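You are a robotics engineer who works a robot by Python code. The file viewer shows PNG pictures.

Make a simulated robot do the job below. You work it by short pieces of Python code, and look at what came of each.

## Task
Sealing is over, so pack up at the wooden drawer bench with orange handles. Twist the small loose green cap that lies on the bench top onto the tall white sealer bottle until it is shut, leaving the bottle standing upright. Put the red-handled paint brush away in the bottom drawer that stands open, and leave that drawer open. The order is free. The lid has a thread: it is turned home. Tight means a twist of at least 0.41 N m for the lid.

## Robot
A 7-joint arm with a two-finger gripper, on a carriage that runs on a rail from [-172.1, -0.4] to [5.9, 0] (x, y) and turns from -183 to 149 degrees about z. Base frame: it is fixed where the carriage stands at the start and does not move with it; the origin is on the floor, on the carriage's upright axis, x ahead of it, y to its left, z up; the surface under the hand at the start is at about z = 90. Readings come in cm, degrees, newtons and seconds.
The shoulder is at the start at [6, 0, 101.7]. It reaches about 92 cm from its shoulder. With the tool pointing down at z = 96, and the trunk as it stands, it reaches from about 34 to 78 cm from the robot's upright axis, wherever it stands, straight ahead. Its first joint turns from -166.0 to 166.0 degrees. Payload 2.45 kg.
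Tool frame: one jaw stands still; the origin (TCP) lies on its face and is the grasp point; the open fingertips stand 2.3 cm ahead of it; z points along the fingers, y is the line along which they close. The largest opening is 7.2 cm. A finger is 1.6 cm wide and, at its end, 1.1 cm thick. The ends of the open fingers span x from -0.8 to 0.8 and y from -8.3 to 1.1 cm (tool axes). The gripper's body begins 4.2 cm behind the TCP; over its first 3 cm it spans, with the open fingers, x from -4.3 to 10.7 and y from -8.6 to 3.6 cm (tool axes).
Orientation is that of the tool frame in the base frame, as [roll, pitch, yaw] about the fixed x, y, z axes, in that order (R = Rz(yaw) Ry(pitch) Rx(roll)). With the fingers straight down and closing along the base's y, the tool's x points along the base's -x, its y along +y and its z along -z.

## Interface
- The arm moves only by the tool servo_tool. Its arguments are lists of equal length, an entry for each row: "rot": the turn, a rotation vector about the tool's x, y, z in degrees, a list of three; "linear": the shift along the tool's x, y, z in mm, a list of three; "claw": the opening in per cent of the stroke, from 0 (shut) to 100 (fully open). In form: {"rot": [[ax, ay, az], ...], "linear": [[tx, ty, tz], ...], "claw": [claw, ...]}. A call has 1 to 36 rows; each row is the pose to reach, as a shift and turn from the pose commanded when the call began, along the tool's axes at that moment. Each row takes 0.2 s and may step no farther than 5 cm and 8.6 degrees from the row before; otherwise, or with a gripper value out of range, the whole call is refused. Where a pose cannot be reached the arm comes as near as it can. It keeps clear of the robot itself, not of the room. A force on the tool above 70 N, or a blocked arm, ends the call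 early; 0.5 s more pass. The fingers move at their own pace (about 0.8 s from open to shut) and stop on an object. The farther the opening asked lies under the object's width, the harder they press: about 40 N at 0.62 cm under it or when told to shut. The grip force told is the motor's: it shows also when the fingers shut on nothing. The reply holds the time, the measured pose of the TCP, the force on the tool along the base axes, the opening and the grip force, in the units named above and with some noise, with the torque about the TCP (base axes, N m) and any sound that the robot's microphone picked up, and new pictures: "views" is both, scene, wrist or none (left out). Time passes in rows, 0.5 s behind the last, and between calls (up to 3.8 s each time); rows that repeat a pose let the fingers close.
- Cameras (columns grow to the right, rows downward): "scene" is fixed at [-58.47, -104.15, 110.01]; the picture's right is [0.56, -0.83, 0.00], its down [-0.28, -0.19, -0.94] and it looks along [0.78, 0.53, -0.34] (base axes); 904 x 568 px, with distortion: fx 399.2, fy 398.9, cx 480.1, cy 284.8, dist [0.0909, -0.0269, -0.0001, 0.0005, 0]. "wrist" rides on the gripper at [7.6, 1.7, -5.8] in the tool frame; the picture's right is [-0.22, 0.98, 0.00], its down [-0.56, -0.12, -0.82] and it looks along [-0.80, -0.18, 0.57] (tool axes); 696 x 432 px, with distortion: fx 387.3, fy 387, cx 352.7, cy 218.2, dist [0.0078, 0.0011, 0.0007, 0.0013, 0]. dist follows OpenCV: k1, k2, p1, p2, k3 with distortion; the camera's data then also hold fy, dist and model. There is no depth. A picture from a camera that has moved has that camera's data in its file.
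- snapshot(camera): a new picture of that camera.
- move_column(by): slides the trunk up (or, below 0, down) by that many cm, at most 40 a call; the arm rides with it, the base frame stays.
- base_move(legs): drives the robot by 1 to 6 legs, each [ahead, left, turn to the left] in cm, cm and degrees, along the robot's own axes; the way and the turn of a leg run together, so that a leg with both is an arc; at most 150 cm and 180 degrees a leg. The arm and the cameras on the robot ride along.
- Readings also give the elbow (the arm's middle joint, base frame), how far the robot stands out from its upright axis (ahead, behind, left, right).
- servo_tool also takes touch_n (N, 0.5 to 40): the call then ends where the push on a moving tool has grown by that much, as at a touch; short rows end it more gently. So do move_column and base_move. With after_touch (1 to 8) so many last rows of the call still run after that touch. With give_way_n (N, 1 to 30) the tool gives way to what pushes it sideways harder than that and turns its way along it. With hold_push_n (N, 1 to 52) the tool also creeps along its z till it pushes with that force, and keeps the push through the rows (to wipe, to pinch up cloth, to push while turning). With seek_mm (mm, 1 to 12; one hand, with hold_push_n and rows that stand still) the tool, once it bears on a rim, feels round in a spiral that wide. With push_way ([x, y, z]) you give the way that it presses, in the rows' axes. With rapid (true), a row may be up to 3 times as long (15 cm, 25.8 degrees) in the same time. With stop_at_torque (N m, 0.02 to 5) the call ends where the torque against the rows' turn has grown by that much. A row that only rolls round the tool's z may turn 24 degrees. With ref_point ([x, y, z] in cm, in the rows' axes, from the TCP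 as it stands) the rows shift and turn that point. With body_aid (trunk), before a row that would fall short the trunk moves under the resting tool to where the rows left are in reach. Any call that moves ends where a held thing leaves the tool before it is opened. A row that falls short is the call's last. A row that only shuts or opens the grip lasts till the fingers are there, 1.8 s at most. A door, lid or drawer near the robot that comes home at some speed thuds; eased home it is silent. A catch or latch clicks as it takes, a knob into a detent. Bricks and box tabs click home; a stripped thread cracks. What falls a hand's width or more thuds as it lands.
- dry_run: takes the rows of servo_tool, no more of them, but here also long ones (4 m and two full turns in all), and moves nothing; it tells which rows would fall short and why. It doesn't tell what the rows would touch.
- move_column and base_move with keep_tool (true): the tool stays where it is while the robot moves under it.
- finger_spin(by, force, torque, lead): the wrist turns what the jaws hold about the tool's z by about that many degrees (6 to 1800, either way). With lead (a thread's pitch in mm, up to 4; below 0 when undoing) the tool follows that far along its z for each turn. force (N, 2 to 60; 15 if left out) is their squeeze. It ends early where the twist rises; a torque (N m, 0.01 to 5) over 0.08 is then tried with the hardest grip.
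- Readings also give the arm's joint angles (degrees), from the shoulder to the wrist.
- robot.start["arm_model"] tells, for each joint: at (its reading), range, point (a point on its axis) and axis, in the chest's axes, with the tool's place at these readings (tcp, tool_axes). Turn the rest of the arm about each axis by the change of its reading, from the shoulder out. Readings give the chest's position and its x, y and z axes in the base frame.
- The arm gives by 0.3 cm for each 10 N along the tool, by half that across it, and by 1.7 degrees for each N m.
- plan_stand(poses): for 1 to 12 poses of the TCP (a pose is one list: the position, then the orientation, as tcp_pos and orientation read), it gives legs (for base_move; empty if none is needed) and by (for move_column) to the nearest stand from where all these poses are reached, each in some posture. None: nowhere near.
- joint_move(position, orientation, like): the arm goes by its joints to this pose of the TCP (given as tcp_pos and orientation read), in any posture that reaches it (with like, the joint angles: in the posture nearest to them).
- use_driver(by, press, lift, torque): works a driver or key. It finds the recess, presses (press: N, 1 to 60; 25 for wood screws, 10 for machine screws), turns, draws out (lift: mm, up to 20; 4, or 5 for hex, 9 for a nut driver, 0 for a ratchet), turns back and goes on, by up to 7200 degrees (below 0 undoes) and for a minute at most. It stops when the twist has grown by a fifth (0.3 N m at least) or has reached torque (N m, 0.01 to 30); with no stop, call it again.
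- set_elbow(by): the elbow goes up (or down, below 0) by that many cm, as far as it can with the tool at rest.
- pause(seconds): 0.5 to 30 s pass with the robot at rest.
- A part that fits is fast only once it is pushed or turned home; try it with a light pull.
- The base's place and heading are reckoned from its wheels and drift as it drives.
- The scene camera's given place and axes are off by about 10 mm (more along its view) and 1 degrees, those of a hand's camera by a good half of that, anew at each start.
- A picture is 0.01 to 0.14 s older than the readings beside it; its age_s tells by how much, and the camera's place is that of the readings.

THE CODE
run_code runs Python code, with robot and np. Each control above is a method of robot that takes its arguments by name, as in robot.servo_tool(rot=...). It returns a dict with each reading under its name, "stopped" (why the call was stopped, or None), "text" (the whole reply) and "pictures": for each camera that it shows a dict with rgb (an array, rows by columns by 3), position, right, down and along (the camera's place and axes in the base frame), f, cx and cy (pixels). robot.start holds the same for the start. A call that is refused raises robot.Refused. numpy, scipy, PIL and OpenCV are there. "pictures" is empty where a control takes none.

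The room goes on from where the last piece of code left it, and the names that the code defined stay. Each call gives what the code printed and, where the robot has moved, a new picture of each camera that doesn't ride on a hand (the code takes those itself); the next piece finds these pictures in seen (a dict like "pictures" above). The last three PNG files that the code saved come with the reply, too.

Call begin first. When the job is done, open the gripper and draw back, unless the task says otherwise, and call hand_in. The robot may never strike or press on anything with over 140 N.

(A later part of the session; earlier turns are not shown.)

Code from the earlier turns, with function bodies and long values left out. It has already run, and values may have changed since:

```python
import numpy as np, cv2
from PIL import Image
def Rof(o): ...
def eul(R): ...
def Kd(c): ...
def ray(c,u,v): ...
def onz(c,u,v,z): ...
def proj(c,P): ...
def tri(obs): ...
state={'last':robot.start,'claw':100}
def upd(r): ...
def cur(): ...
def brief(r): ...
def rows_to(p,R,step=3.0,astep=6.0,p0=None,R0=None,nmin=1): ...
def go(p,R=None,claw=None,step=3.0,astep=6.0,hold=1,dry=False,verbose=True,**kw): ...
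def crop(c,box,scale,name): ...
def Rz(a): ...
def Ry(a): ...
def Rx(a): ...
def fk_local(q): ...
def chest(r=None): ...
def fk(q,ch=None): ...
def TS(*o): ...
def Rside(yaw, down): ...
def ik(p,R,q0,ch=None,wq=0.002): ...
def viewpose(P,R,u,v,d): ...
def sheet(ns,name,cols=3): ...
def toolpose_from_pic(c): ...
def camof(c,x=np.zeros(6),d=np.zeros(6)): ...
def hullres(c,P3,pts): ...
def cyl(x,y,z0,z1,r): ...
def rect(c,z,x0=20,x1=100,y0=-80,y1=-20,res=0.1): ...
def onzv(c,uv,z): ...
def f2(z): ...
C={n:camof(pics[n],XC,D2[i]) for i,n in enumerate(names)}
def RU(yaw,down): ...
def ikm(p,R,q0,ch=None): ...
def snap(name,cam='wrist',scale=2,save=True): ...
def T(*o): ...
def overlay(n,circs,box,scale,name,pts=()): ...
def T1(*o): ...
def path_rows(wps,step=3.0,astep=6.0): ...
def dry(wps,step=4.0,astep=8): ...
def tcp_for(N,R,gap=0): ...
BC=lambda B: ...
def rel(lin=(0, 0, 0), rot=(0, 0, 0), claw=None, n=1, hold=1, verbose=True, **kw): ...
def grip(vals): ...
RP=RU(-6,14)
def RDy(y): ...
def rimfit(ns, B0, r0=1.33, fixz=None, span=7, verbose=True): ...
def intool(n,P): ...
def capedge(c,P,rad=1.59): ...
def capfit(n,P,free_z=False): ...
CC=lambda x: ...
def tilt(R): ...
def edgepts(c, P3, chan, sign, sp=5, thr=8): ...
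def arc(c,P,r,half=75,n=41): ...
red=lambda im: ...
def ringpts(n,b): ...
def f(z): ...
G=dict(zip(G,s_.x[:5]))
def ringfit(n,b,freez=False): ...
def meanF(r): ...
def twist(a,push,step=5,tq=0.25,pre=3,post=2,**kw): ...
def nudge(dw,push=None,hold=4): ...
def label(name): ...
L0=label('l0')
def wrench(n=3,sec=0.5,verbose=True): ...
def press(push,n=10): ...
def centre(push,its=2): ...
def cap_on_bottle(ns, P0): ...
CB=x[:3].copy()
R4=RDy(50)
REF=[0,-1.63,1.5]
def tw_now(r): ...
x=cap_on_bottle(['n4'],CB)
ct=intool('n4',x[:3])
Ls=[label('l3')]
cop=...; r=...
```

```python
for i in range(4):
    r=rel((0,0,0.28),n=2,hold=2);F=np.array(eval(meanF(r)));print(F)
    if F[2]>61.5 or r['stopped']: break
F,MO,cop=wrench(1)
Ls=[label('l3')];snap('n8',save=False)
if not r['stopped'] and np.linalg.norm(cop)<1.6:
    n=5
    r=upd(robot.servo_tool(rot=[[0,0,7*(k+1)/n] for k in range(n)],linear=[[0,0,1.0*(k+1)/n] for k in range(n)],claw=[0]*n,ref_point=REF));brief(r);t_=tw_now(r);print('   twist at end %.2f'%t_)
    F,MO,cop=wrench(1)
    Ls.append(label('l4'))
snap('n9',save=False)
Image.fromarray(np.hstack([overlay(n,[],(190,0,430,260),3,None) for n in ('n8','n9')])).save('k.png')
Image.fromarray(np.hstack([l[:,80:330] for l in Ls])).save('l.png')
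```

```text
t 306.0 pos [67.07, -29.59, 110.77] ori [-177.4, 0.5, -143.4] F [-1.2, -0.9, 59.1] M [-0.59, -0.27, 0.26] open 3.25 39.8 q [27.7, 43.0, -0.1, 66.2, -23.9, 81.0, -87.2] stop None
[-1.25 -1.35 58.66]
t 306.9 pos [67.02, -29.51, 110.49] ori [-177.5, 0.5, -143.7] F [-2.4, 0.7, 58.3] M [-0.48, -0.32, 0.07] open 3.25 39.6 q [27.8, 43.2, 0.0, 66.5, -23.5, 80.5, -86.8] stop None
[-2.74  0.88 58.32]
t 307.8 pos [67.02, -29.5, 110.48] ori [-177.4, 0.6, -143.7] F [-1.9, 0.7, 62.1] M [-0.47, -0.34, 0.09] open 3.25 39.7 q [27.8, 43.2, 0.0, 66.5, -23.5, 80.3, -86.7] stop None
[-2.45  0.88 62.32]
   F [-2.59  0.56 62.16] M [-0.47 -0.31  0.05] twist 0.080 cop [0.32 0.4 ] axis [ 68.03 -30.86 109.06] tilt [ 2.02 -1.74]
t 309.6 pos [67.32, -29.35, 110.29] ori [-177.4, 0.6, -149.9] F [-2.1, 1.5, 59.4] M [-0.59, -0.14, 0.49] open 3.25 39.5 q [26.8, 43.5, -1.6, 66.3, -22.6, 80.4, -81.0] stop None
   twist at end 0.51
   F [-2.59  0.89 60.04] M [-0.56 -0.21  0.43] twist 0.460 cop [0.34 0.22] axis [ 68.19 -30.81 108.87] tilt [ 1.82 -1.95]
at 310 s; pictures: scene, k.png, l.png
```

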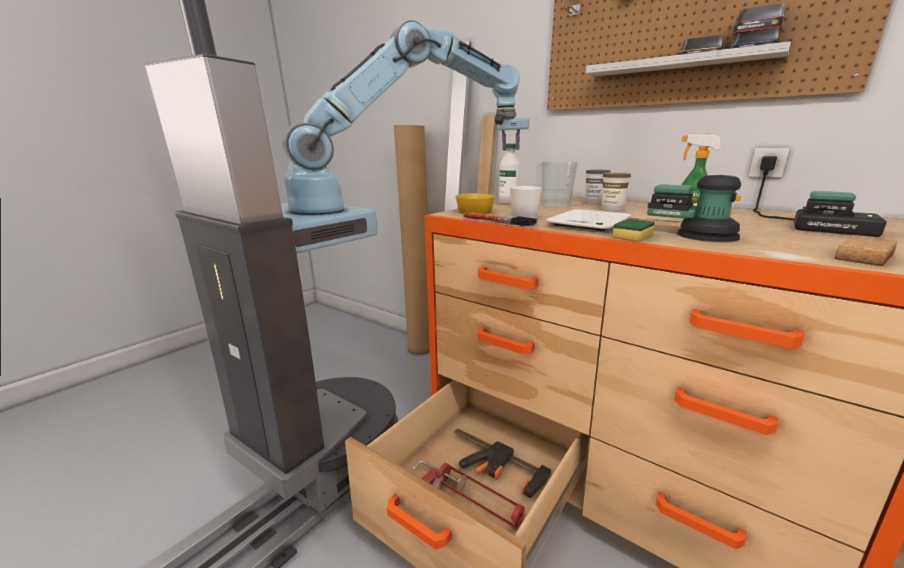

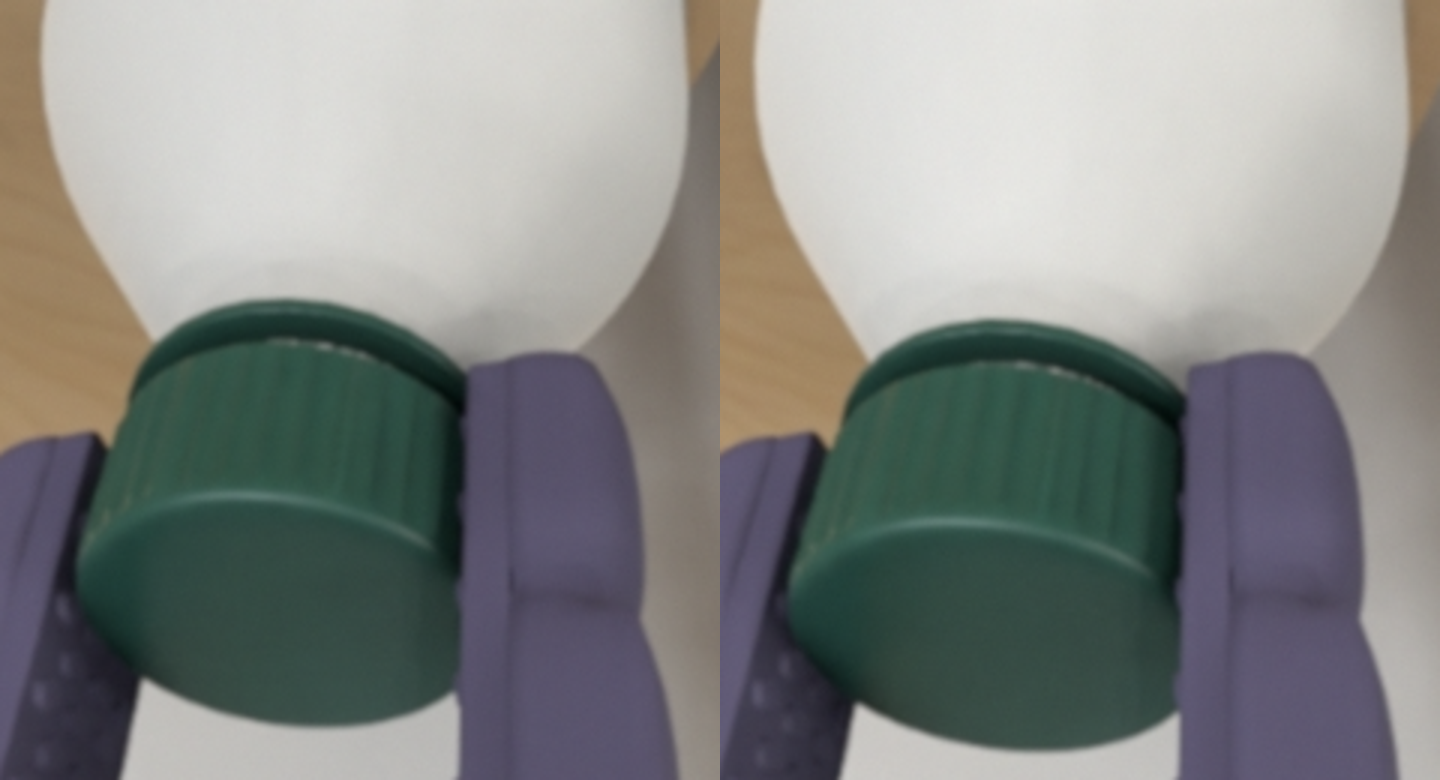

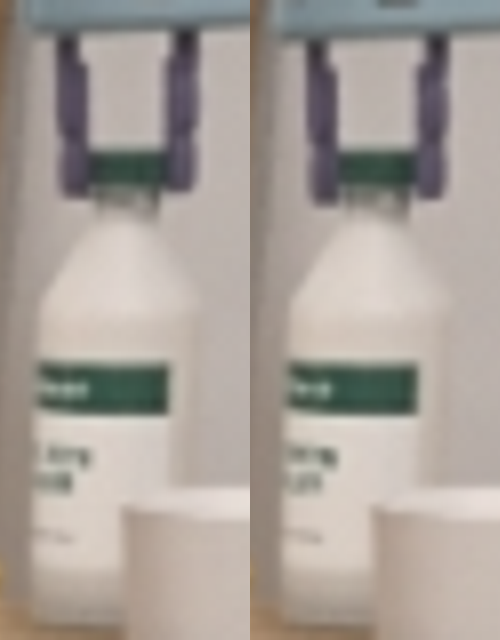

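```python
press(20,10);press(2,12)
grip([35,42,46,50,55,62,70])
rel((0,0.6,0),n=3)
rel((0,0,-3.7),n=4)
r=go(CB-R4@np.array([0,-2.2,3.8]),R4,claw=70,hold=2)
snap('p0',save=False);x=cap_on_bottle(['p0'],CB);ct=intool('p0',x[:3]);print(ct,tilt(C['p0']['Rt']))
assert abs(ct[0])<0.4 and abs(ct[1]+2.2)<0.4
r=rel((ct[0],0,ct[2]-1.3),n=6,touch_n=4)
rel((0,ct[1]+1.70,0),n=3,claw=55)
grip([50,47,45,43,40,35,20,0,0,0])
snap('p1',save=False)
press(30,8)
press(52,8);F,MO,cop=wrench(1)
snap('p2',save=False)
Image.fromarray(np.hstack([overlay(n,[],(190,0,430,260),3,None) for n in ('p1','p2')])).save('k.png')
```

```text
t 312.3 pos [67.4, -29.4, 110.29] ori [-178.4, 0.4, -150.8] F [-1.4, 0.5, 21.3] M [-0.46, -0.36, 0.11] open 3.25 39.9 q [26.8, 43.7, -1.7, 65.7, -22.9, 82.1, -81.0] stop None
t 315.1 pos [67.59, -29.43, 110.26] ori [-179.2, 0.0, -150.9] F [1.0, -0.4, 1.2] M [-0.33, -0.3, 0.01] open 3.25 39.5 q [26.8, 44.0, -1.7, 64.8, -23.3, 83.7, -81.5] stop None
t 317.3 pos [67.39, -29.38, 110.23] ori [-179.9, 0.0, -150.9] F [-0.8, 0.0, 0.0] M [-0.01, 0.01, -0.01] open 5.08 0.3 q [26.9, 44.3, -1.6, 64.4, -23.5, 84.7, -82.0] stop None
t 318.3 pos [67.15, -28.83, 110.14] ori [180.0, 0.0, -150.9] F [-0.1, -0.6, -0.4] M [-0.01, -0.01, 0.01] open 5.08 0.0 q [26.6, 43.5, -1.5, 66.2, -23.1, 83.5, -81.2] stop None
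t 319.4 pos [67.09, -28.72, 113.83] ori [-179.9, 0.0, -150.9] F [-0.1, 0.7, -0.2] M [0.0, 0.0, -0.01] open 5.08 0.0 q [26.5, 42.2, -1.9, 61.9, -25.7, 90.6, -84.0] stop None
t 320.6 pos [66.63, -29.4, 114.1] ori [-179.9, -0.1, -130.4] F [0.1, -0.1, -0.3] M [0.01, -0.01, 0.01] open 5.08 0.1 q [29.5, 41.8, 2.7, 62.3, -28.8, 90.5, -103.5] stop None
['p0'] [ 68.22 -30.54 110.12   1.67 109.81] top above mouth 0.31 0.09
[-0.19 -1.96  3.99] [ 0.01 -0.17]
t 322.4 pos [66.61, -29.37, 111.41] ori [180.0, -0.2, -130.5] F [-0.1, 0.2, -0.4] M [-0.03, -0.01, 0.0] open 5.08 0.1 q [29.5, 42.7, 3.0, 65.4, -27.1, 85.4, -101.0] stop None
t 324.0 pos [66.81, -29.54, 111.35] ori [179.9, -0.2, -129.9] F [0.1, 0.3, 0.2] M [-0.02, 0.03, 0.03] open 3.97 0.1 q [29.6, 43.1, 3.0, 64.6, -27.4, 86.0, -101.7] stop None
t 326.4 pos [66.83, -29.57, 111.35] ori [-179.9, -0.2, -130.4] F [0.5, 1.2, -0.1] M [-0.03, 0.01, 0.02] open 3.24 39.1 q [29.6, 43.2, 2.9, 64.5, -27.3, 85.9, -101.3] stop None
t 328.2 pos [66.79, -29.55, 111.31] ori [-179.2, -0.1, -130.3] F [0.3, -1.5, 27.7] M [-0.14, 0.04, 0.06] open 3.24 39.1 q [29.6, 43.0, 3.0, 65.0, -26.9, 84.6, -100.8] stop None
t 330.0 pos [66.61, -29.52, 111.2] ori [-177.7, 0.1, -130.3] F [-1.5, -0.1, 51.0] M [-0.39, -0.37, 0.05] open 3.24 39.9 q [29.7, 42.6, 3.2, 66.4, -26.0, 81.7, -99.6] stop None
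   F [-0.75 -0.21 50.85] M [-0.46 -0.39  0.1 ] twist 0.111 cop [-0.2   0.26] axis [ 67.91 -30.61 109.76] tilt [ 2.04 -1.46]
at 331 s; pictures: scene, k.png
```

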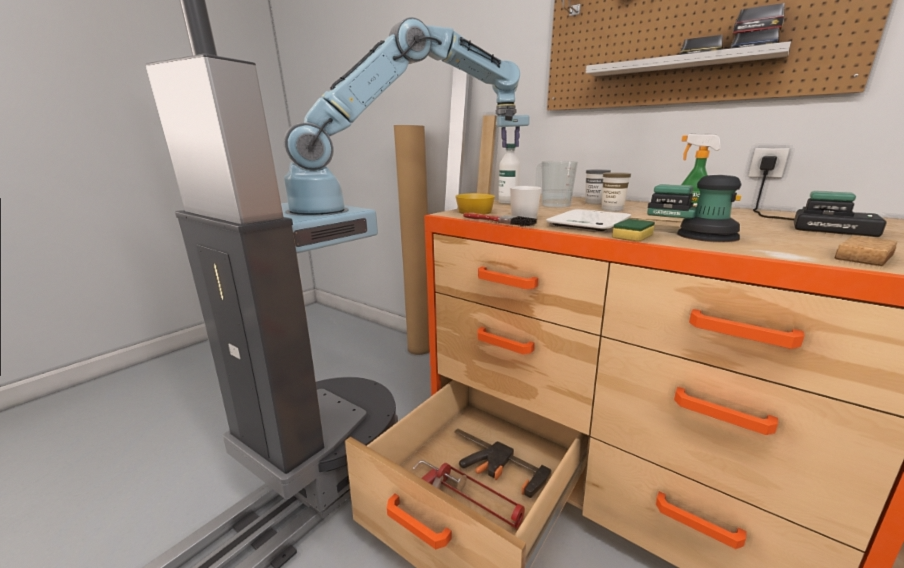

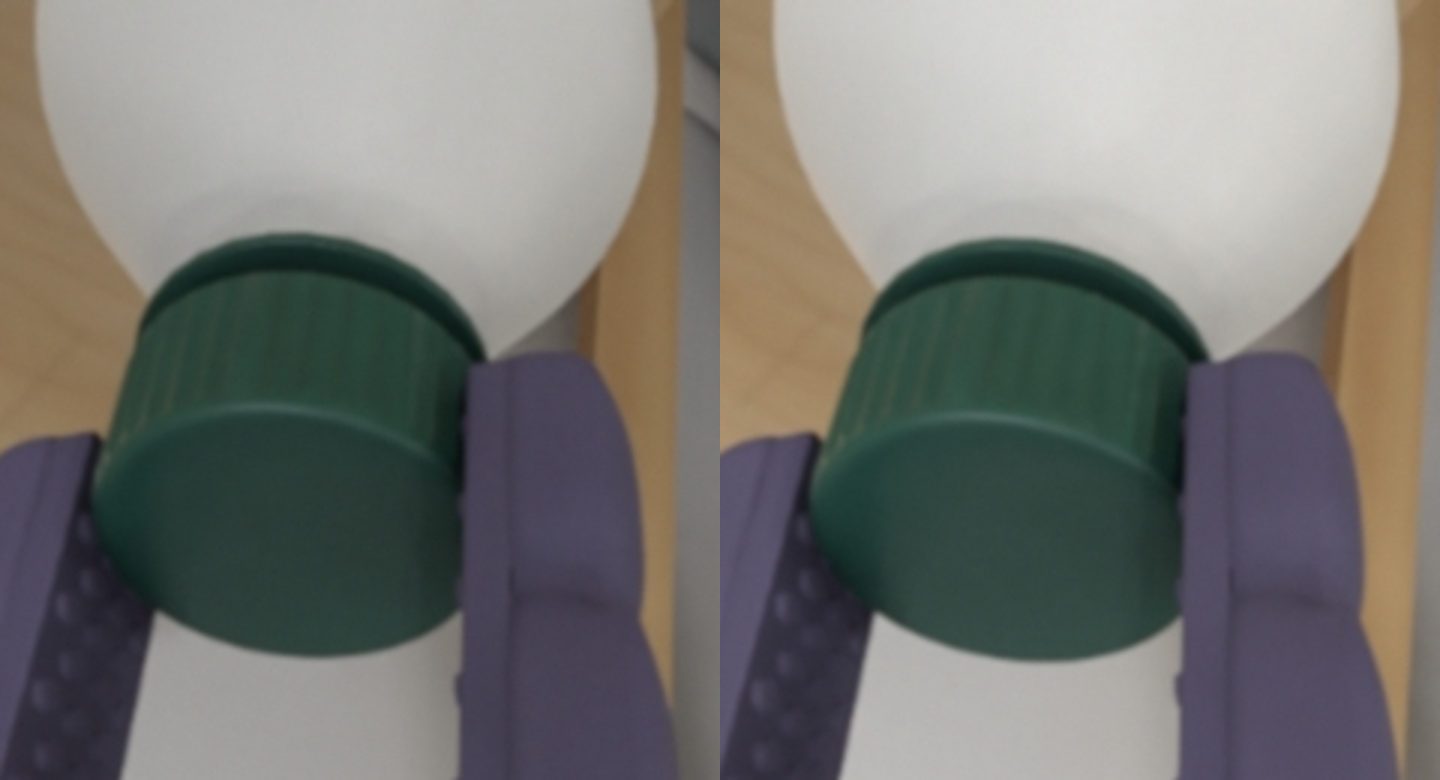

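```python
for i in range(4):
    r=rel((0,0,0.28),n=2,hold=2);F=np.array(eval(meanF(r)));print(F)
    if F[2]>61 or r['stopped']: break
if not r['stopped']:
    n=6
    r=upd(robot.servo_tool(rot=[[0,0,11*(k+1)/n] for k in range(n)],linear=[[0,0,2.0*(k+1)/n] for k in range(n)],claw=[0]*n,ref_point=REF));brief(r);t_=tw_now(r);print('   twist at end %.2f'%t_);print(r['text'])
    F,MO,cop=wrench(1)
snap('p3',save=False)
press(20,10);press(2,12)
Image.fromarray(np.hstack([overlay(n,[],(190,0,430,260),3,None) for n in ('p2','p3')])).save('k.png')
```

```text
t 331.4 pos [66.59, -29.5, 111.17] ori [-177.3, 0.1, -130.2] F [-0.5, -2.1, 56.5] M [-0.44, -0.46, 0.13] open 3.24 39.2 q [29.7, 42.4, 3.2, 66.9, -25.8, 80.9, -99.3] stop None
[-0.76 -0.99 56.1 ]
t 332.3 pos [66.81, -29.6, 111.2] ori [-177.3, 0.2, -130.2] F [-1.2, 0.9, 59.0] M [-0.4, -0.48, 0.12] open 3.24 39.2 q [29.8, 42.5, 3.3, 66.8, -25.7, 80.8, -99.4] stop None
[-1.92  0.82 59.45]
t 333.2 pos [67.18, -29.69, 110.84] ori [-177.2, 0.2, -130.2] F [0.9, -0.6, 3.8] M [-0.04, -0.04, 0.01] open 3.24 39.6 q [29.8, 42.4, 3.3, 67.0, -25.6, 80.4, -99.2] stop stopped in row 3: the force on the tool passed its limit at 87 N (the readings are from after the stop); the commanded pose is now the measured one
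Traceback (most recent call last):
  File "code61", line 3, in <module>
    r=rel((0,0,0.28),n=2,hold=2);F=np.array(eval(meanF(r)));print(F)
                                            ~~~~^^^^^^^^^^
TypeError: eval() arg 1 must be a string, bytes or code object
at 333 s; hardest force stop 87 N; pictures: scene
```

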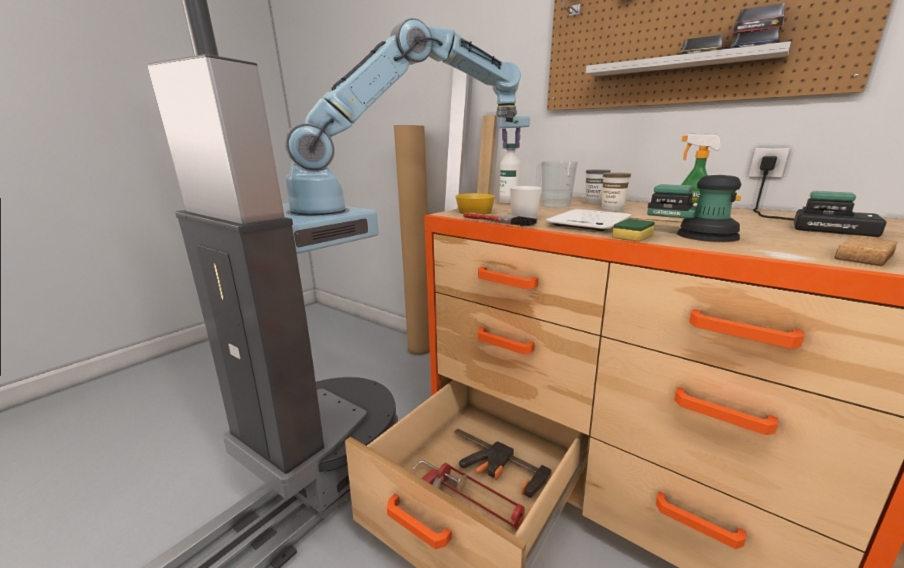

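```python
print(state['last']['text'])
snap('p3',save=False)
grip([35,42,46,50,55,62,70])
rel((0,0.6,0),n=3)
rel((0,0,-3.3),n=4)
r=go(CB-R4@np.array([0,-2.2,3.8]),R4,claw=70,hold=2)
snap('p4',save=False);x=cap_on_bottle(['p4'],CB);ct=intool('p4',x[:3]);print(ct,tilt(C['p4']['Rt']))
Image.fromarray(np.hstack([overlay(n,[],(190,0,430,260),3,None) for n in ('p3','p4')])).save('k.png')
Image.fromarray(label('l5')).save('l.png')
```

```text
time: 333.2
tcp_pos: [67.18, -29.69, 110.84]
orientation: [-177.2, 0.2, -130.2]
ft_force: [0.9, -0.6, 3.8]
moment: [-0.04, -0.04, 0.01]
opening: 3.24
grip_force: 39.6
joint angles: [29.8, 42.4, 3.3, 67.0, -25.6, 80.4, -99.2]
elbow: [38.04, -15.11, 135.95]
joints allow a turn about the tool's z of: [360.0, -80.0]
trunk travel left (down, up): [-57.0, 2.0]
robot x, y, heading: [5.54, 0.07, 0.1]
stands out: [68.7, 198.8, 21.8, 36.7]
chest position: [5.69, -0.01, 108.65]
chest axes: [[1.0, 0.0, 0.0002], [0.0, 1.0, -0.0001], [-0.0002, 0.0001, 1.0]]
stops so far: 1, the hardest at 87 N
stopped in row 3: the force on the tool passed its limit at 87 N (the readings are from after the stop); the commanded pose is now the measured one
t 335.9 pos [67.05, -29.63, 110.47] ori [-177.8, 0.3, -130.1] F [-0.9, 0.3, -1.2] M [0.02, -0.03, 0.0] open 5.08 0.1 q [29.9, 42.7, 3.4, 66.9, -25.7, 80.8, -99.4] stop None
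t 336.9 pos [66.61, -29.29, 110.55] ori [-177.8, 0.3, -130.3] F [-0.2, 0.1, 0.3] M [0.0, 0.01, 0.01] open 5.08 0.0 q [29.8, 41.7, 3.4, 68.9, -25.3, 79.5, -98.7] stop None
t 338.2 pos [66.5, -29.27, 113.91] ori [-177.9, 0.3, -130.1] F [0.1, 0.2, -0.7] M [-0.01, 0.04, -0.01] open 5.08 0.1 q [29.7, 40.3, 3.2, 65.5, -27.2, 85.4, -101.2] stop None
t 338.8 pos [66.47, -29.28, 113.94] ori [-179.6, -0.1, -130.1] F [-0.2, 0.6, 0.3] M [-0.01, 0.0, 0.01] open 5.08 0.2 q [29.7, 41.3, 3.0, 63.5, -28.5, 89.2, -103.0] stop None
Traceback (most recent call last):
  File "code62", line 8, in <module>
    snap('p4',save=False);x=cap_on_bottle(['p4'],CB);ct=intool('p4',x[:3]);print(ct,tilt(C['p4']['Rt']))
                            ~~~~~~~~~~~~~^^^^^^^^^^^
  File "code54", line 13, in cap_on_bottle
    s_=least_squares(f,np.r_[P0,1.6,109.81],loss='soft_l1',f_scale=.5);P0=s_.x[:3]
  File "code54", line 12, in <lambda>
    f=lambda z:np.concatenate([np.r_[hullres(C[n],CIR*z[3]+z[:3],E[n][0]),hullres(C[n],CIR*G['ro']+[z[0],z[1],z[4]-G['zo']],E[n][1])] for n in ns]+[[(z[3]-1.6)*20,(z[4]-109.81)*(1 if len(ns)>1 else 300)]])
                                                                          ~~~~~~~^^^^^^^^^^^^^^^^^^^^^^^^^^^^^^^^^^^^^^^^^^^^^^^^^^^
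  File "code15", line 24, in hullres
    return np.max(pts@nrm.T-np.sum(H*nrm,1),axis=1)
                  ~~~^~~~~~
ValueError: matmul: Input operand 1 has a mismatch in its core dimension 0, with gufunc signature (n?,k),(k,m?)->(n?,m?) (size 2 is different from 0)
at 339 s; pictures: scene
```

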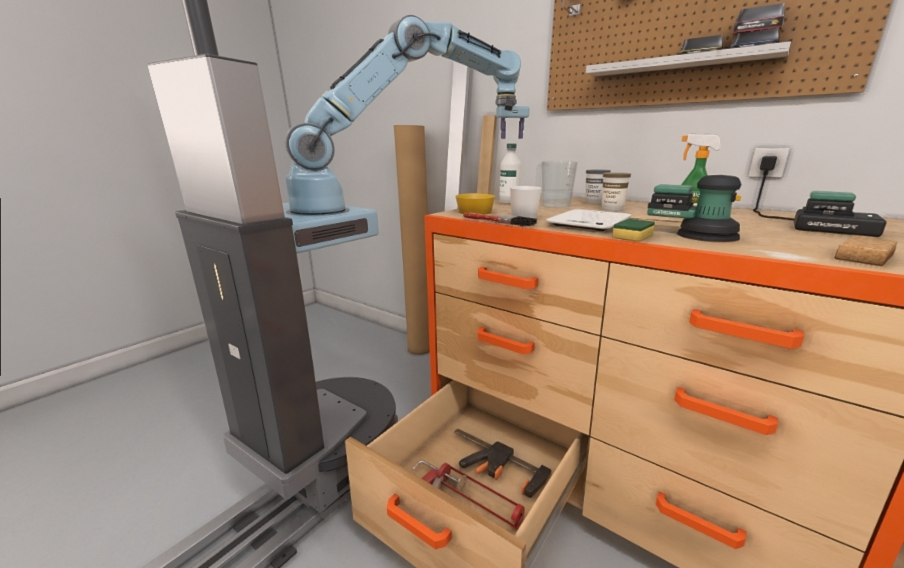

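```python
Image.fromarray(np.hstack([overlay('p3',[],(190,0,430,260),3,None),overlay('p4',[(CB[0],CB[1],CB[2],1.6),(CB[0],CB[1],109.81-G['zo'],G['ro'])],(190,0,430,260),3,None)])).save('k.png')
Image.fromarray(label('l5')).save('l.png')
```

```text
at 339 s; pictures: k.png, l.png
```

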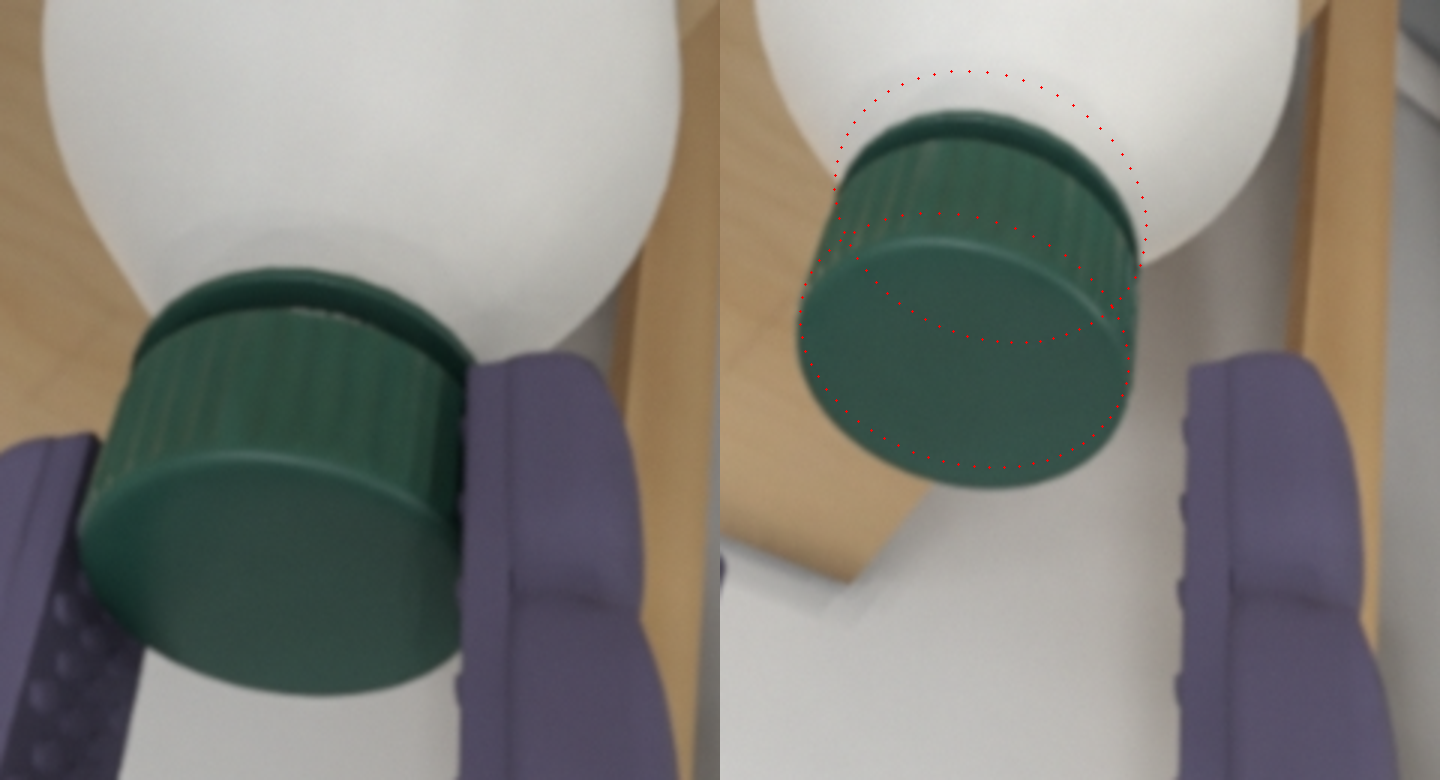

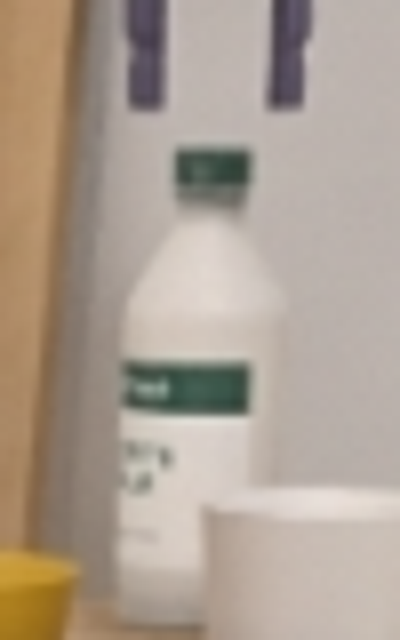

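```python
x=cap_on_bottle(['p4'],CB+R4@[-0.4,-0.1,0.05]);CB=x[:3].copy();ct=intool('p4',CB);print(ct,tilt(C['p4']['Rt']))
assert abs(ct[0])<0.7 and abs(ct[1]+2.2)<0.4
rel((ct[0],0,0),n=2)
r=rel((0,0,ct[2]-1.2),n=6,touch_n=4)
rel((0,ct[1]+1.70,0),n=3,claw=55)
grip([50,47,45,43,40,35,20,0,0,0])
press(30,8)
press(52,10);F,MO,cop=wrench(1)
snap('p5',save=False)
if np.linalg.norm(cop)<1.6:
    for i in range(2):
        r=twist(10,52,step=2,tq=None,pre=0,post=0);print('   twist at end %.2f'%tw_now(r))
        if r['stopped']: break
    wrench(1)
snap('p6',save=False)
press(20,10);press(2,12)
Image.fromarray(np.hstack([overlay(n,[],(190,0,430,260),3,None) for n in ('p5','p6')])).save('k.png')
Image.fromarray(label('l5')).save('l.png')
```

```text
['p4'] [ 68.57 -30.68 110.12   1.66 109.81] top above mouth 0.31 0.08
[-0.28 -2.56  3.88] [ 0.24 -0.33]
t 339.5 pos [66.68, -29.33, 113.92] ori [-179.6, -0.2, -130.3] F [0.8, 0.4, -0.3] M [0.0, -0.01, 0.01] open 5.08 0.1 q [29.4, 41.6, 3.0, 62.9, -28.6, 89.6, -102.8] stop None
t 341.3 pos [66.7, -29.17, 111.31] ori [-179.6, -0.2, -130.3] F [0.3, 0.4, 0.4] M [0.02, -0.01, 0.05] open 5.08 0.0 q [29.6, 42.3, 3.3, 66.1, -26.9, 84.5, -100.7] stop None
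t 342.2 pos [67.33, -29.64, 111.26] ori [-179.6, 0.0, -130.1] F [-0.3, 0.7, -0.4] M [0.0, 0.01, -0.01] open 3.94 0.0 q [29.6, 43.8, 3.1, 63.3, -27.5, 86.2, -101.6] stop None
t 344.6 pos [67.32, -29.63, 111.25] ori [-179.5, -0.1, -130.1] F [0.8, -0.1, -0.6] M [-0.01, -0.02, -0.01] open 3.21 39.0 q [29.6, 43.8, 3.1, 63.4, -27.5, 86.1, -101.5] stop None
t 346.6 pos [67.22, -29.69, 111.4] ori [-178.8, 0.0, -130.1] F [1.1, -0.2, 28.6] M [-0.08, -0.06, 0.0] open 3.21 38.7 q [29.6, 43.7, 3.2, 63.9, -27.2, 84.8, -101.0] stop None
t 348.8 pos [67.21, -29.62, 111.22] ori [-177.4, 0.1, -130.0] F [0.0, 0.0, 52.3] M [-0.32, -0.39, 0.09] open 3.21 39.1 q [29.6, 43.2, 3.3, 65.2, -26.5, 82.1, -99.9] stop None
   F [-0.4   0.24 51.68] M [-0.33 -0.38  0.07] twist 0.071 cop [-0.38  0.33] axis [ 68.51 -30.71 109.8 ] tilt [ 2.06 -1.59]
t 350.7 pos [67.39, -29.55, 111.14] ori [-177.3, 0.3, -139.3] F [0.1, -1.1, 50.4] M [-0.53, -0.27, 0.41] open 3.21 39.5 q [28.3, 43.4, 1.1, 64.9, -25.1, 82.1, -91.1] stop None
   axis [ 68.5  -30.83 109.72] tilt [ 1.99 -1.85] meanF None []
   twist at end 0.42
t 352.0 pos [67.52, -29.44, 111.06] ori [-177.6, 0.4, -149.1] F [-2.1, 0.1, 53.0] M [-0.58, -0.23, 0.46] open 3.21 39.7 q [26.9, 43.7, -1.3, 64.2, -23.8, 82.9, -82.5] stop None
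   axis [ 68.4  -30.89 109.63] tilt [ 1.58 -1.85] meanF None []
   twist at end 0.49
   F [-1.8   0.02 52.61] M [-0.57 -0.19  0.39] twist 0.416 cop [0.19 0.33] axis [ 68.4  -30.89 109.63] tilt [ 1.57 -1.86]
t 354.8 pos [67.7, -29.44, 111.1] ori [-178.3, 0.2, -149.9] F [-0.6, 0.6, 19.2] M [-0.53, -0.17, 0.07] open 3.21 38.8 q [26.8, 43.8, -1.4, 63.8, -24.0, 84.2, -82.3] stop None
t 357.3 pos [67.74, -29.4, 111.15] ori [-179.1, 0.2, -150.1] F [0.4, -1.4, 3.0] M [-0.33, -0.22, -0.01] open 3.21 39.1 q [26.9, 43.8, -1.3, 63.4, -24.1, 85.2, -82.7] stop None
at 357 s; pictures: scene, k.png, l.png
```

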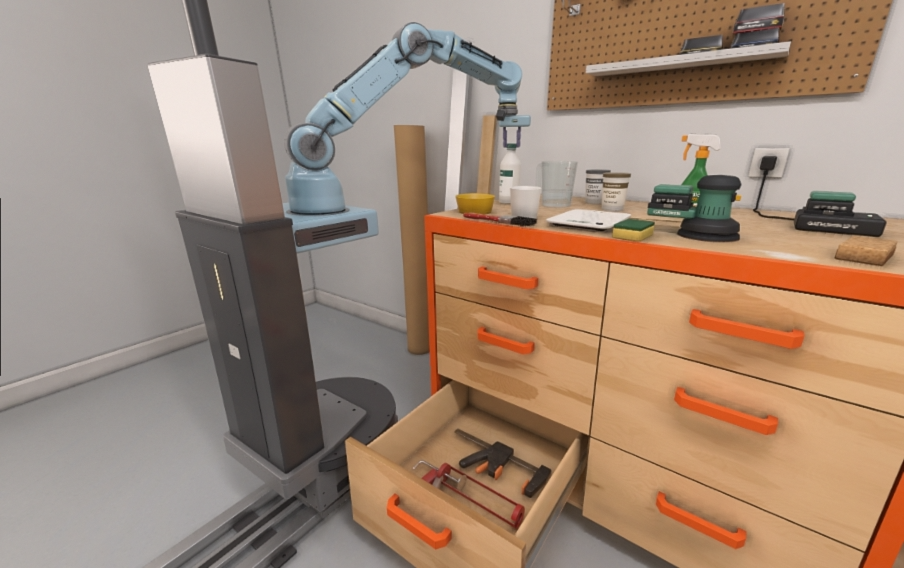

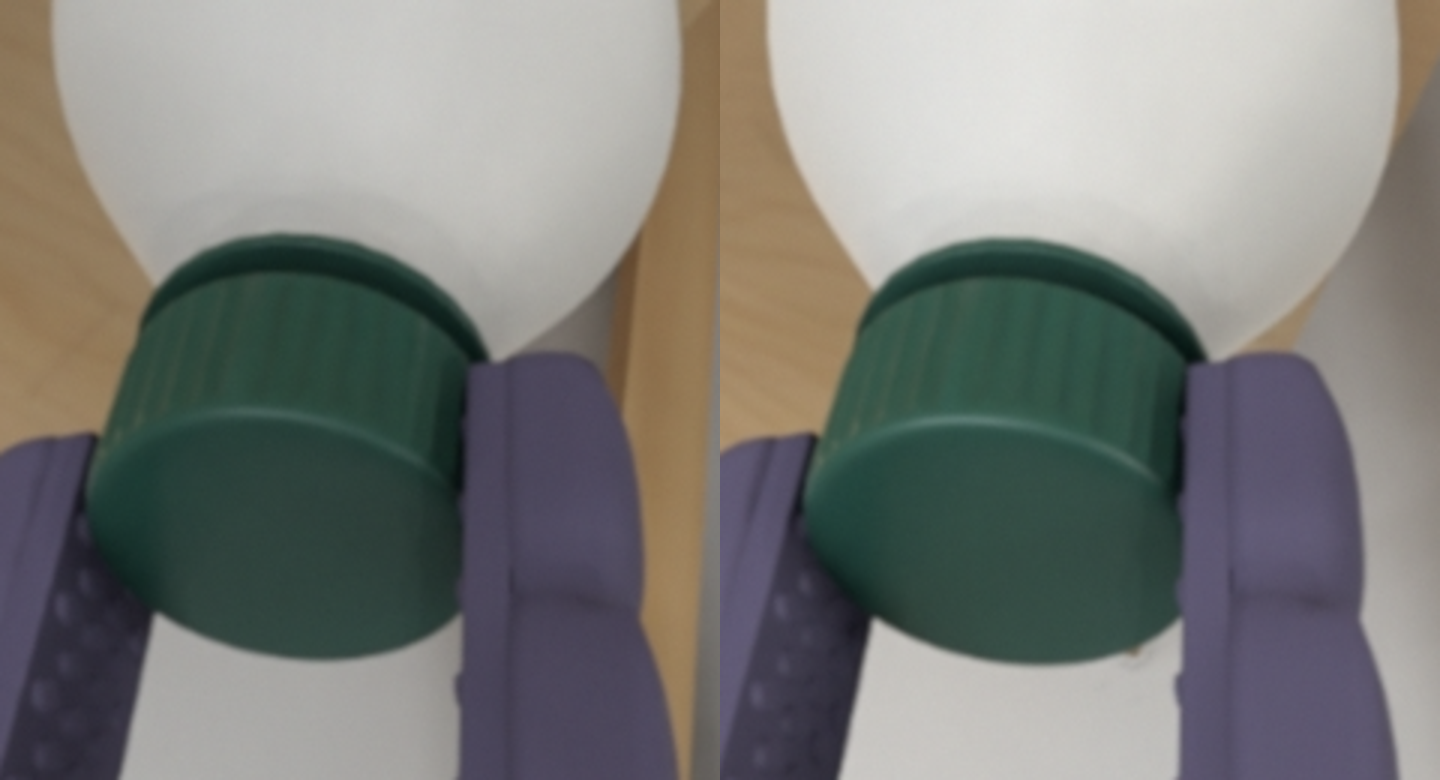

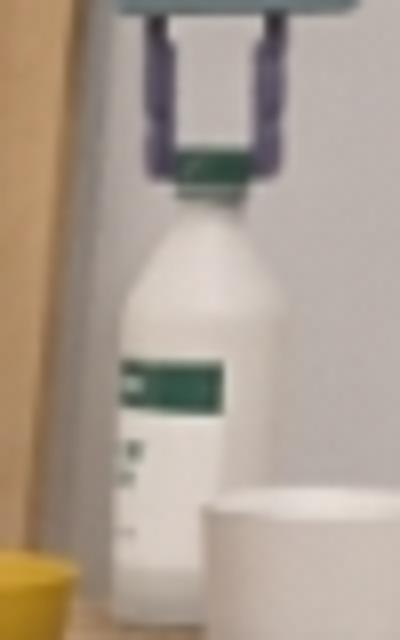

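```python
grip([35,42,46,50,55,62,70])
rel((0,0.6,0),n=3)
rel((0,0,-2.8),n=4)
R5=RDy(-20);CB=np.array([68.45,-30.85,110.12])
r=go(CB-R5@np.array([0,-2.2,3.8]),R5,claw=70,hold=2)
snap('q0',save=False);x=cap_on_bottle(['q0'],CB);CB=x[:3].copy();ct=intool('q0',CB);print(ct,tilt(C['q0']['Rt']))
assert abs(ct[0])<0.5 and abs(ct[1]+2.2)<0.4
r=rel((ct[0],0,ct[2]-0.9),n=6,touch_n=4)
rel((0,ct[1]+1.70,0),n=3,claw=55)
grip([50,47,45,43,40,35,20,0,0,0])
P5,_=cur()
rel((0,0,-1.2),n=6,hold=2);wrench(2)
snap('q1',save=False)
Image.fromarray(np.hstack([overlay(n,[],(190,0,430,260),3,None) for n in ('q0','q1')])).save('k.png')
Image.fromarray(label('l5')).save('l.png')
```

```text
t 359.4 pos [67.73, -29.28, 111.07] ori [-180.0, 0.0, -150.1] F [-0.8, 0.2, 0.6] M [0.03, 0.01, -0.01] open 5.05 0.3 q [27.1, 44.5, -1.2, 62.3, -24.4, 87.0, -83.6] stop None
t 360.3 pos [67.41, -28.83, 110.95] ori [-180.0, 0.0, -150.1] F [-0.2, -0.1, 0.4] M [-0.03, 0.04, -0.03] open 5.0 0.1 q [26.8, 43.6, -1.2, 64.3, -24.0, 85.6, -82.7] stop None
t 361.3 pos [67.51, -28.84, 113.77] ori [-180.0, 0.1, -150.1] F [-0.2, 0.4, 0.5] M [0.01, 0.0, 0.01] open 5.0 0.1 q [26.6, 42.7, -1.4, 60.9, -25.9, 91.0, -84.9] stop None
t 363.7 pos [69.05, -28.66, 114.11] ori [-179.9, 0.3, 160.2] F [-0.3, -0.5, -0.1] M [-0.01, 0.01, 0.03] open 5.0 0.0 q [21.0, 45.8, -12.6, 55.4, -19.6, 95.1, -40.5] stop None
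['q0'] [ 68.31 -30.6  110.11   1.66 109.81] top above mouth 0.30 0.09
[ 0.07 -2.11  3.91] [ 0.23 -0.16]
t 365.4 pos [69.12, -28.72, 110.99] ori [-179.9, 0.3, 160.2] F [-0.1, -0.1, -0.7] M [0.0, 0.02, 0.0] open 5.0 0.1 q [20.9, 46.5, -12.2, 59.4, -17.1, 89.1, -38.3] stop None
t 366.3 pos [69.0, -29.03, 111.06] ori [-179.8, 0.3, 159.7] F [-0.1, -0.1, -0.1] M [0.02, -0.02, -0.04] open 3.91 0.1 q [21.3, 46.5, -12.3, 59.2, -17.1, 89.2, -38.3] stop None
t 368.9 pos [68.86, -29.05, 111.2] ori [-179.8, 0.2, 159.7] F [-0.1, -1.1, -0.2] M [0.01, -0.01, 0.0] open 3.23 38.7 q [21.3, 46.6, -12.3, 59.2, -17.1, 89.3, -38.3] stop None
t 370.9 pos [68.95, -29.15, 112.28] ori [-179.9, 0.2, 159.7] F [0.4, 0.2, -3.5] M [0.03, -0.01, -0.01] open 3.23 38.8 q [21.4, 46.2, -12.4, 57.8, -18.0, 91.5, -39.1] stop None
   F [-0.12 -0.12 -3.62] M [ 0.08 -0.01 -0.02] twist -0.019 cop [-10.24 -25.56] axis [ 68.39 -30.68 110.78] tilt [ 0.15 -0.16]
at 372 s; pictures: scene, k.png, l.png
```

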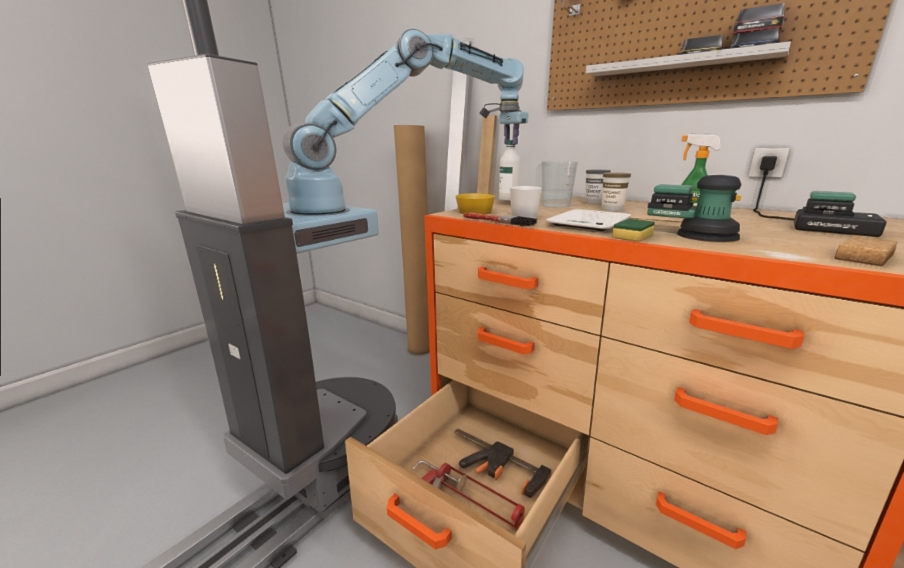

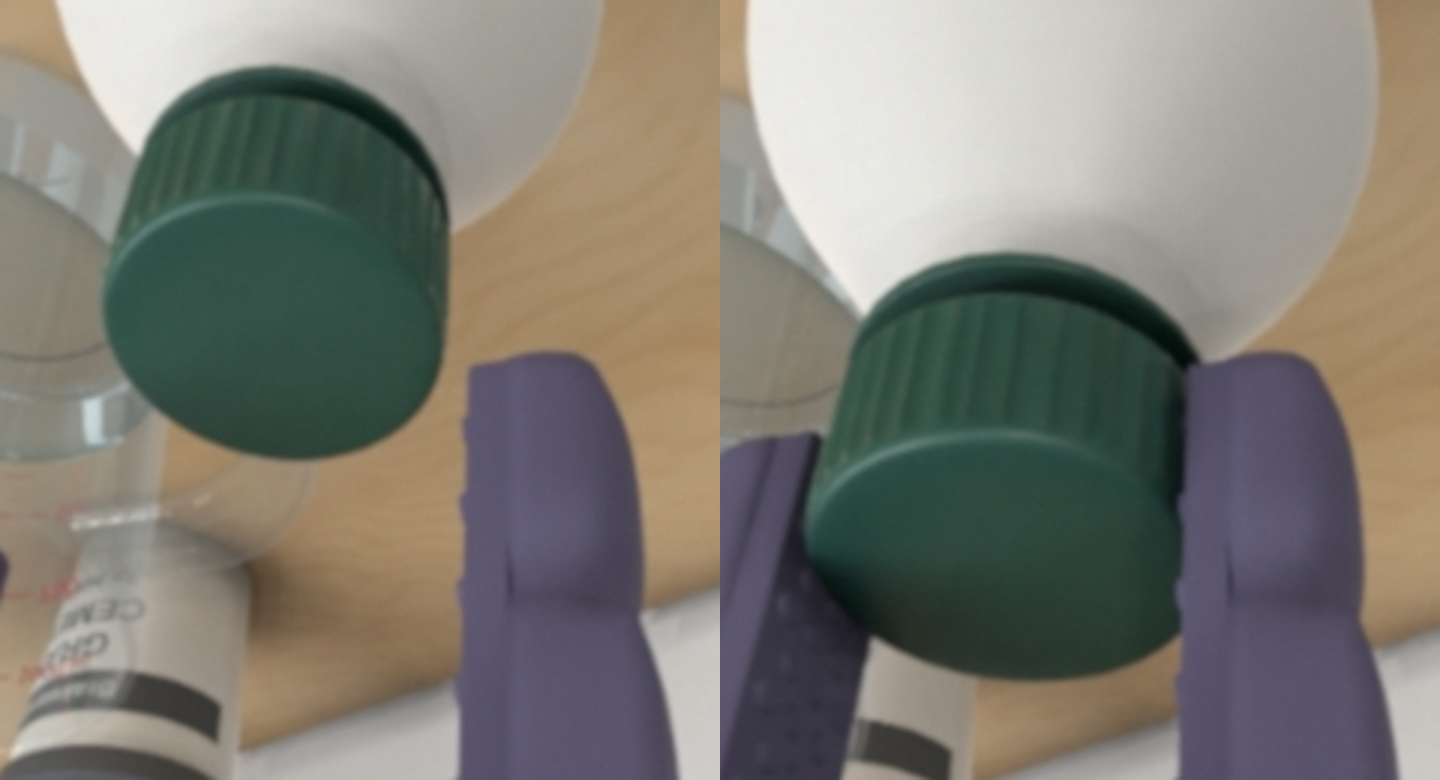

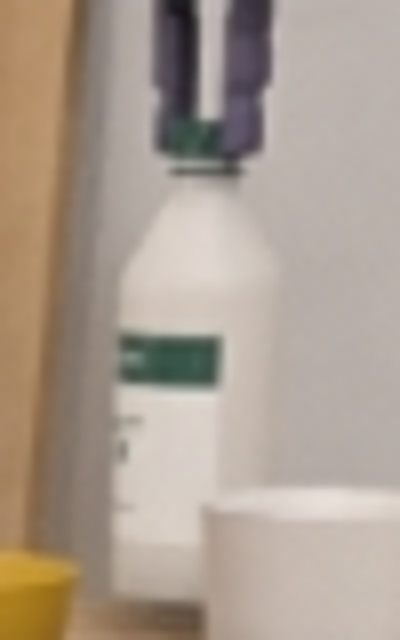

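```python
r=twist(-95,None,step=4,tq=None,pre=0,post=2)
r=rel((0,0,0.9),n=5)
for i in range(8):
    rel((0,0,0.1),hold=1,verbose=False)
    r=upd(robot.pause(seconds=1));fz=eval(meanF(r))[2];print(r['tcp_pos'],fz)
    if fz>-0.8: break
assert fz>-0.8
grip([35,42,46,50,55,62,70])
rel((0,0.6,0),n=3)
rel((0,0,-2.9),n=4,hold=2)
snap('q2',save=False);x=cap_on_bottle(['q2'],CB);CB=x[:3].copy()
Image.fromarray(np.hstack([L0,label('l5')])).save('l.png')
```

```text
t 377.1 pos [66.77, -30.43, 112.24] ori [-179.9, -0.2, -105.1] F [-0.9, -0.8, -3.2] M [-0.02, 0.06, -0.01] open 3.23 37.9 q [33.1, 43.6, 9.0, 62.6, -32.6, 88.3, -125.6] stop None
   axis [ 68.34 -30.86 110.74] tilt [ 0.04 -0.22] meanF [-0.05, 0.03, -3.5] []
t 378.4 pos [66.72, -30.19, 111.3] ori [-179.9, -0.2, -105.1] F [0.6, 0.3, -3.1] M [0.03, 0.04, -0.03] open 3.23 38.7 q [33.1, 43.9, 9.0, 63.7, -32.0, 86.5, -124.7] stop None
[66.73, -30.19, 111.27] -3.71
[66.86, -30.26, 111.02] -3.6
[66.86, -30.27, 110.98] -1.2
[66.84, -30.28, 110.98] 2.27
t 386.8 pos [66.83, -30.28, 110.95] ori [-180.0, -0.1, -105.1] F [-0.5, 0.9, 0.2] M [-0.04, 0.01, -0.02] open 5.04 0.1 q [33.3, 43.9, 9.1, 64.0, -31.8, 86.1, -124.6] stop None
t 387.8 pos [66.35, -30.2, 110.89] ori [-180.0, -0.1, -105.1] F [0.8, -0.6, -0.3] M [-0.01, -0.06, 0.04] open 5.04 0.0 q [33.5, 43.1, 9.2, 66.0, -31.3, 84.7, -124.0] stop None
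t 389.1 pos [66.14, -30.08, 113.73] ori [-180.0, -0.1, -105.1] F [0.8, 0.1, 0.4] M [0.01, 0.0, 0.01] open 5.04 0.2 q [33.2, 41.9, 8.9, 62.9, -32.9, 89.9, -126.4] stop None
['q2'] [ 68.31 -30.83 110.11   1.65 109.81] top above mouth 0.30 0.1
at 389 s; pictures: scene, l.png
```

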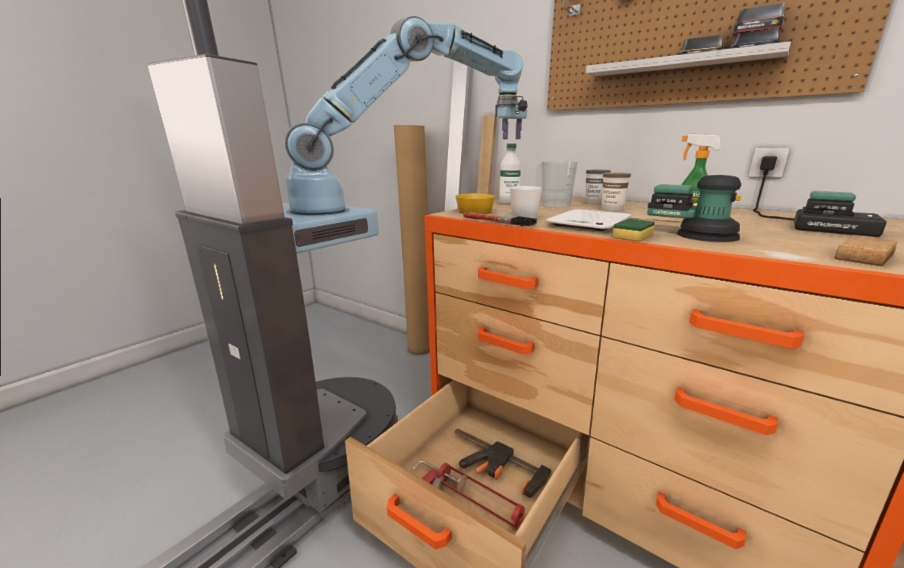

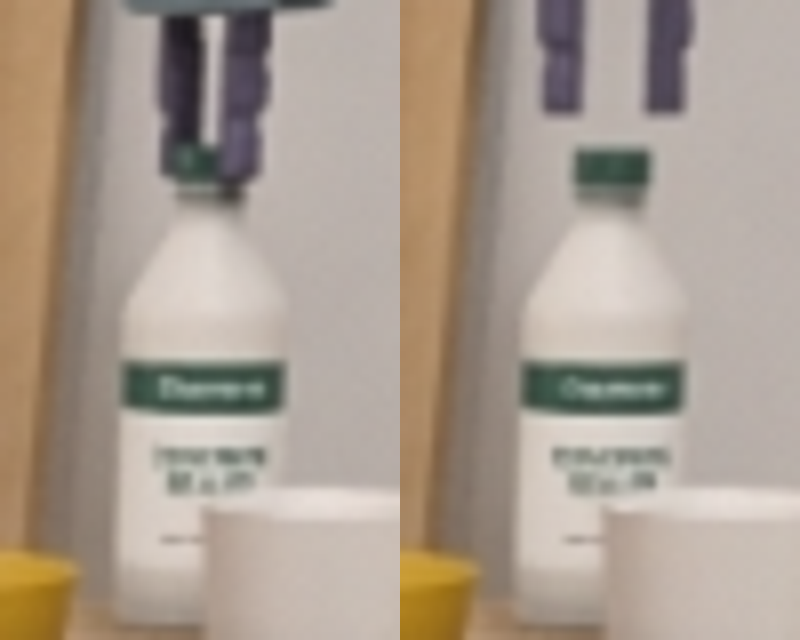

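```python
go([62,-32,121],RDy(0),claw=100,astep=8)
go([62,-32,121],RDy(-95),astep=8)
go([62,-32,121],RDy(-179),astep=8)
go([63,-24,120],RP,hold=2);snap('r0')
```

```text
t 391.6 pos [62.08, -31.88, 121.1] ori [-179.8, 0.3, -179.9] F [0.5, -0.2, 0.2] M [0.0, -0.01, -0.03] open 7.17 0.1 q [28.3, 36.1, -7.9, 60.9, -26.1, 99.8, -66.0] stop None
t 394.3 pos [61.9, -32.02, 120.99] ori [-179.7, 0.0, 84.8] F [0.1, 0.3, -1.4] M [-0.02, 0.01, 0.02] open 7.17 0.1 q [17.7, 38.8, -30.3, 60.4, -13.9, 103.1, 19.1] stop None
t 396.9 pos [62.04, -32.07, 120.91] ori [180.0, 0.0, 0.9] F [1.1, 0.8, -0.4] M [0.01, -0.01, 0.04] open 7.17 0.1 q [8.8, 44.1, -53.0, 60.4, -1.2, 108.8, 91.5] stop None
t 400.0 pos [63.11, -23.98, 120.2] ori [179.7, -76.0, -5.4] F [-0.3, 0.7, 0.5] M [0.0, 0.0, -0.01] open 7.17 0.1 q [-2.0, 23.1, -44.0, 120.5, 115.8, 61.6, 26.4] stop None
at 400 s; pictures: scene, r0.png
```

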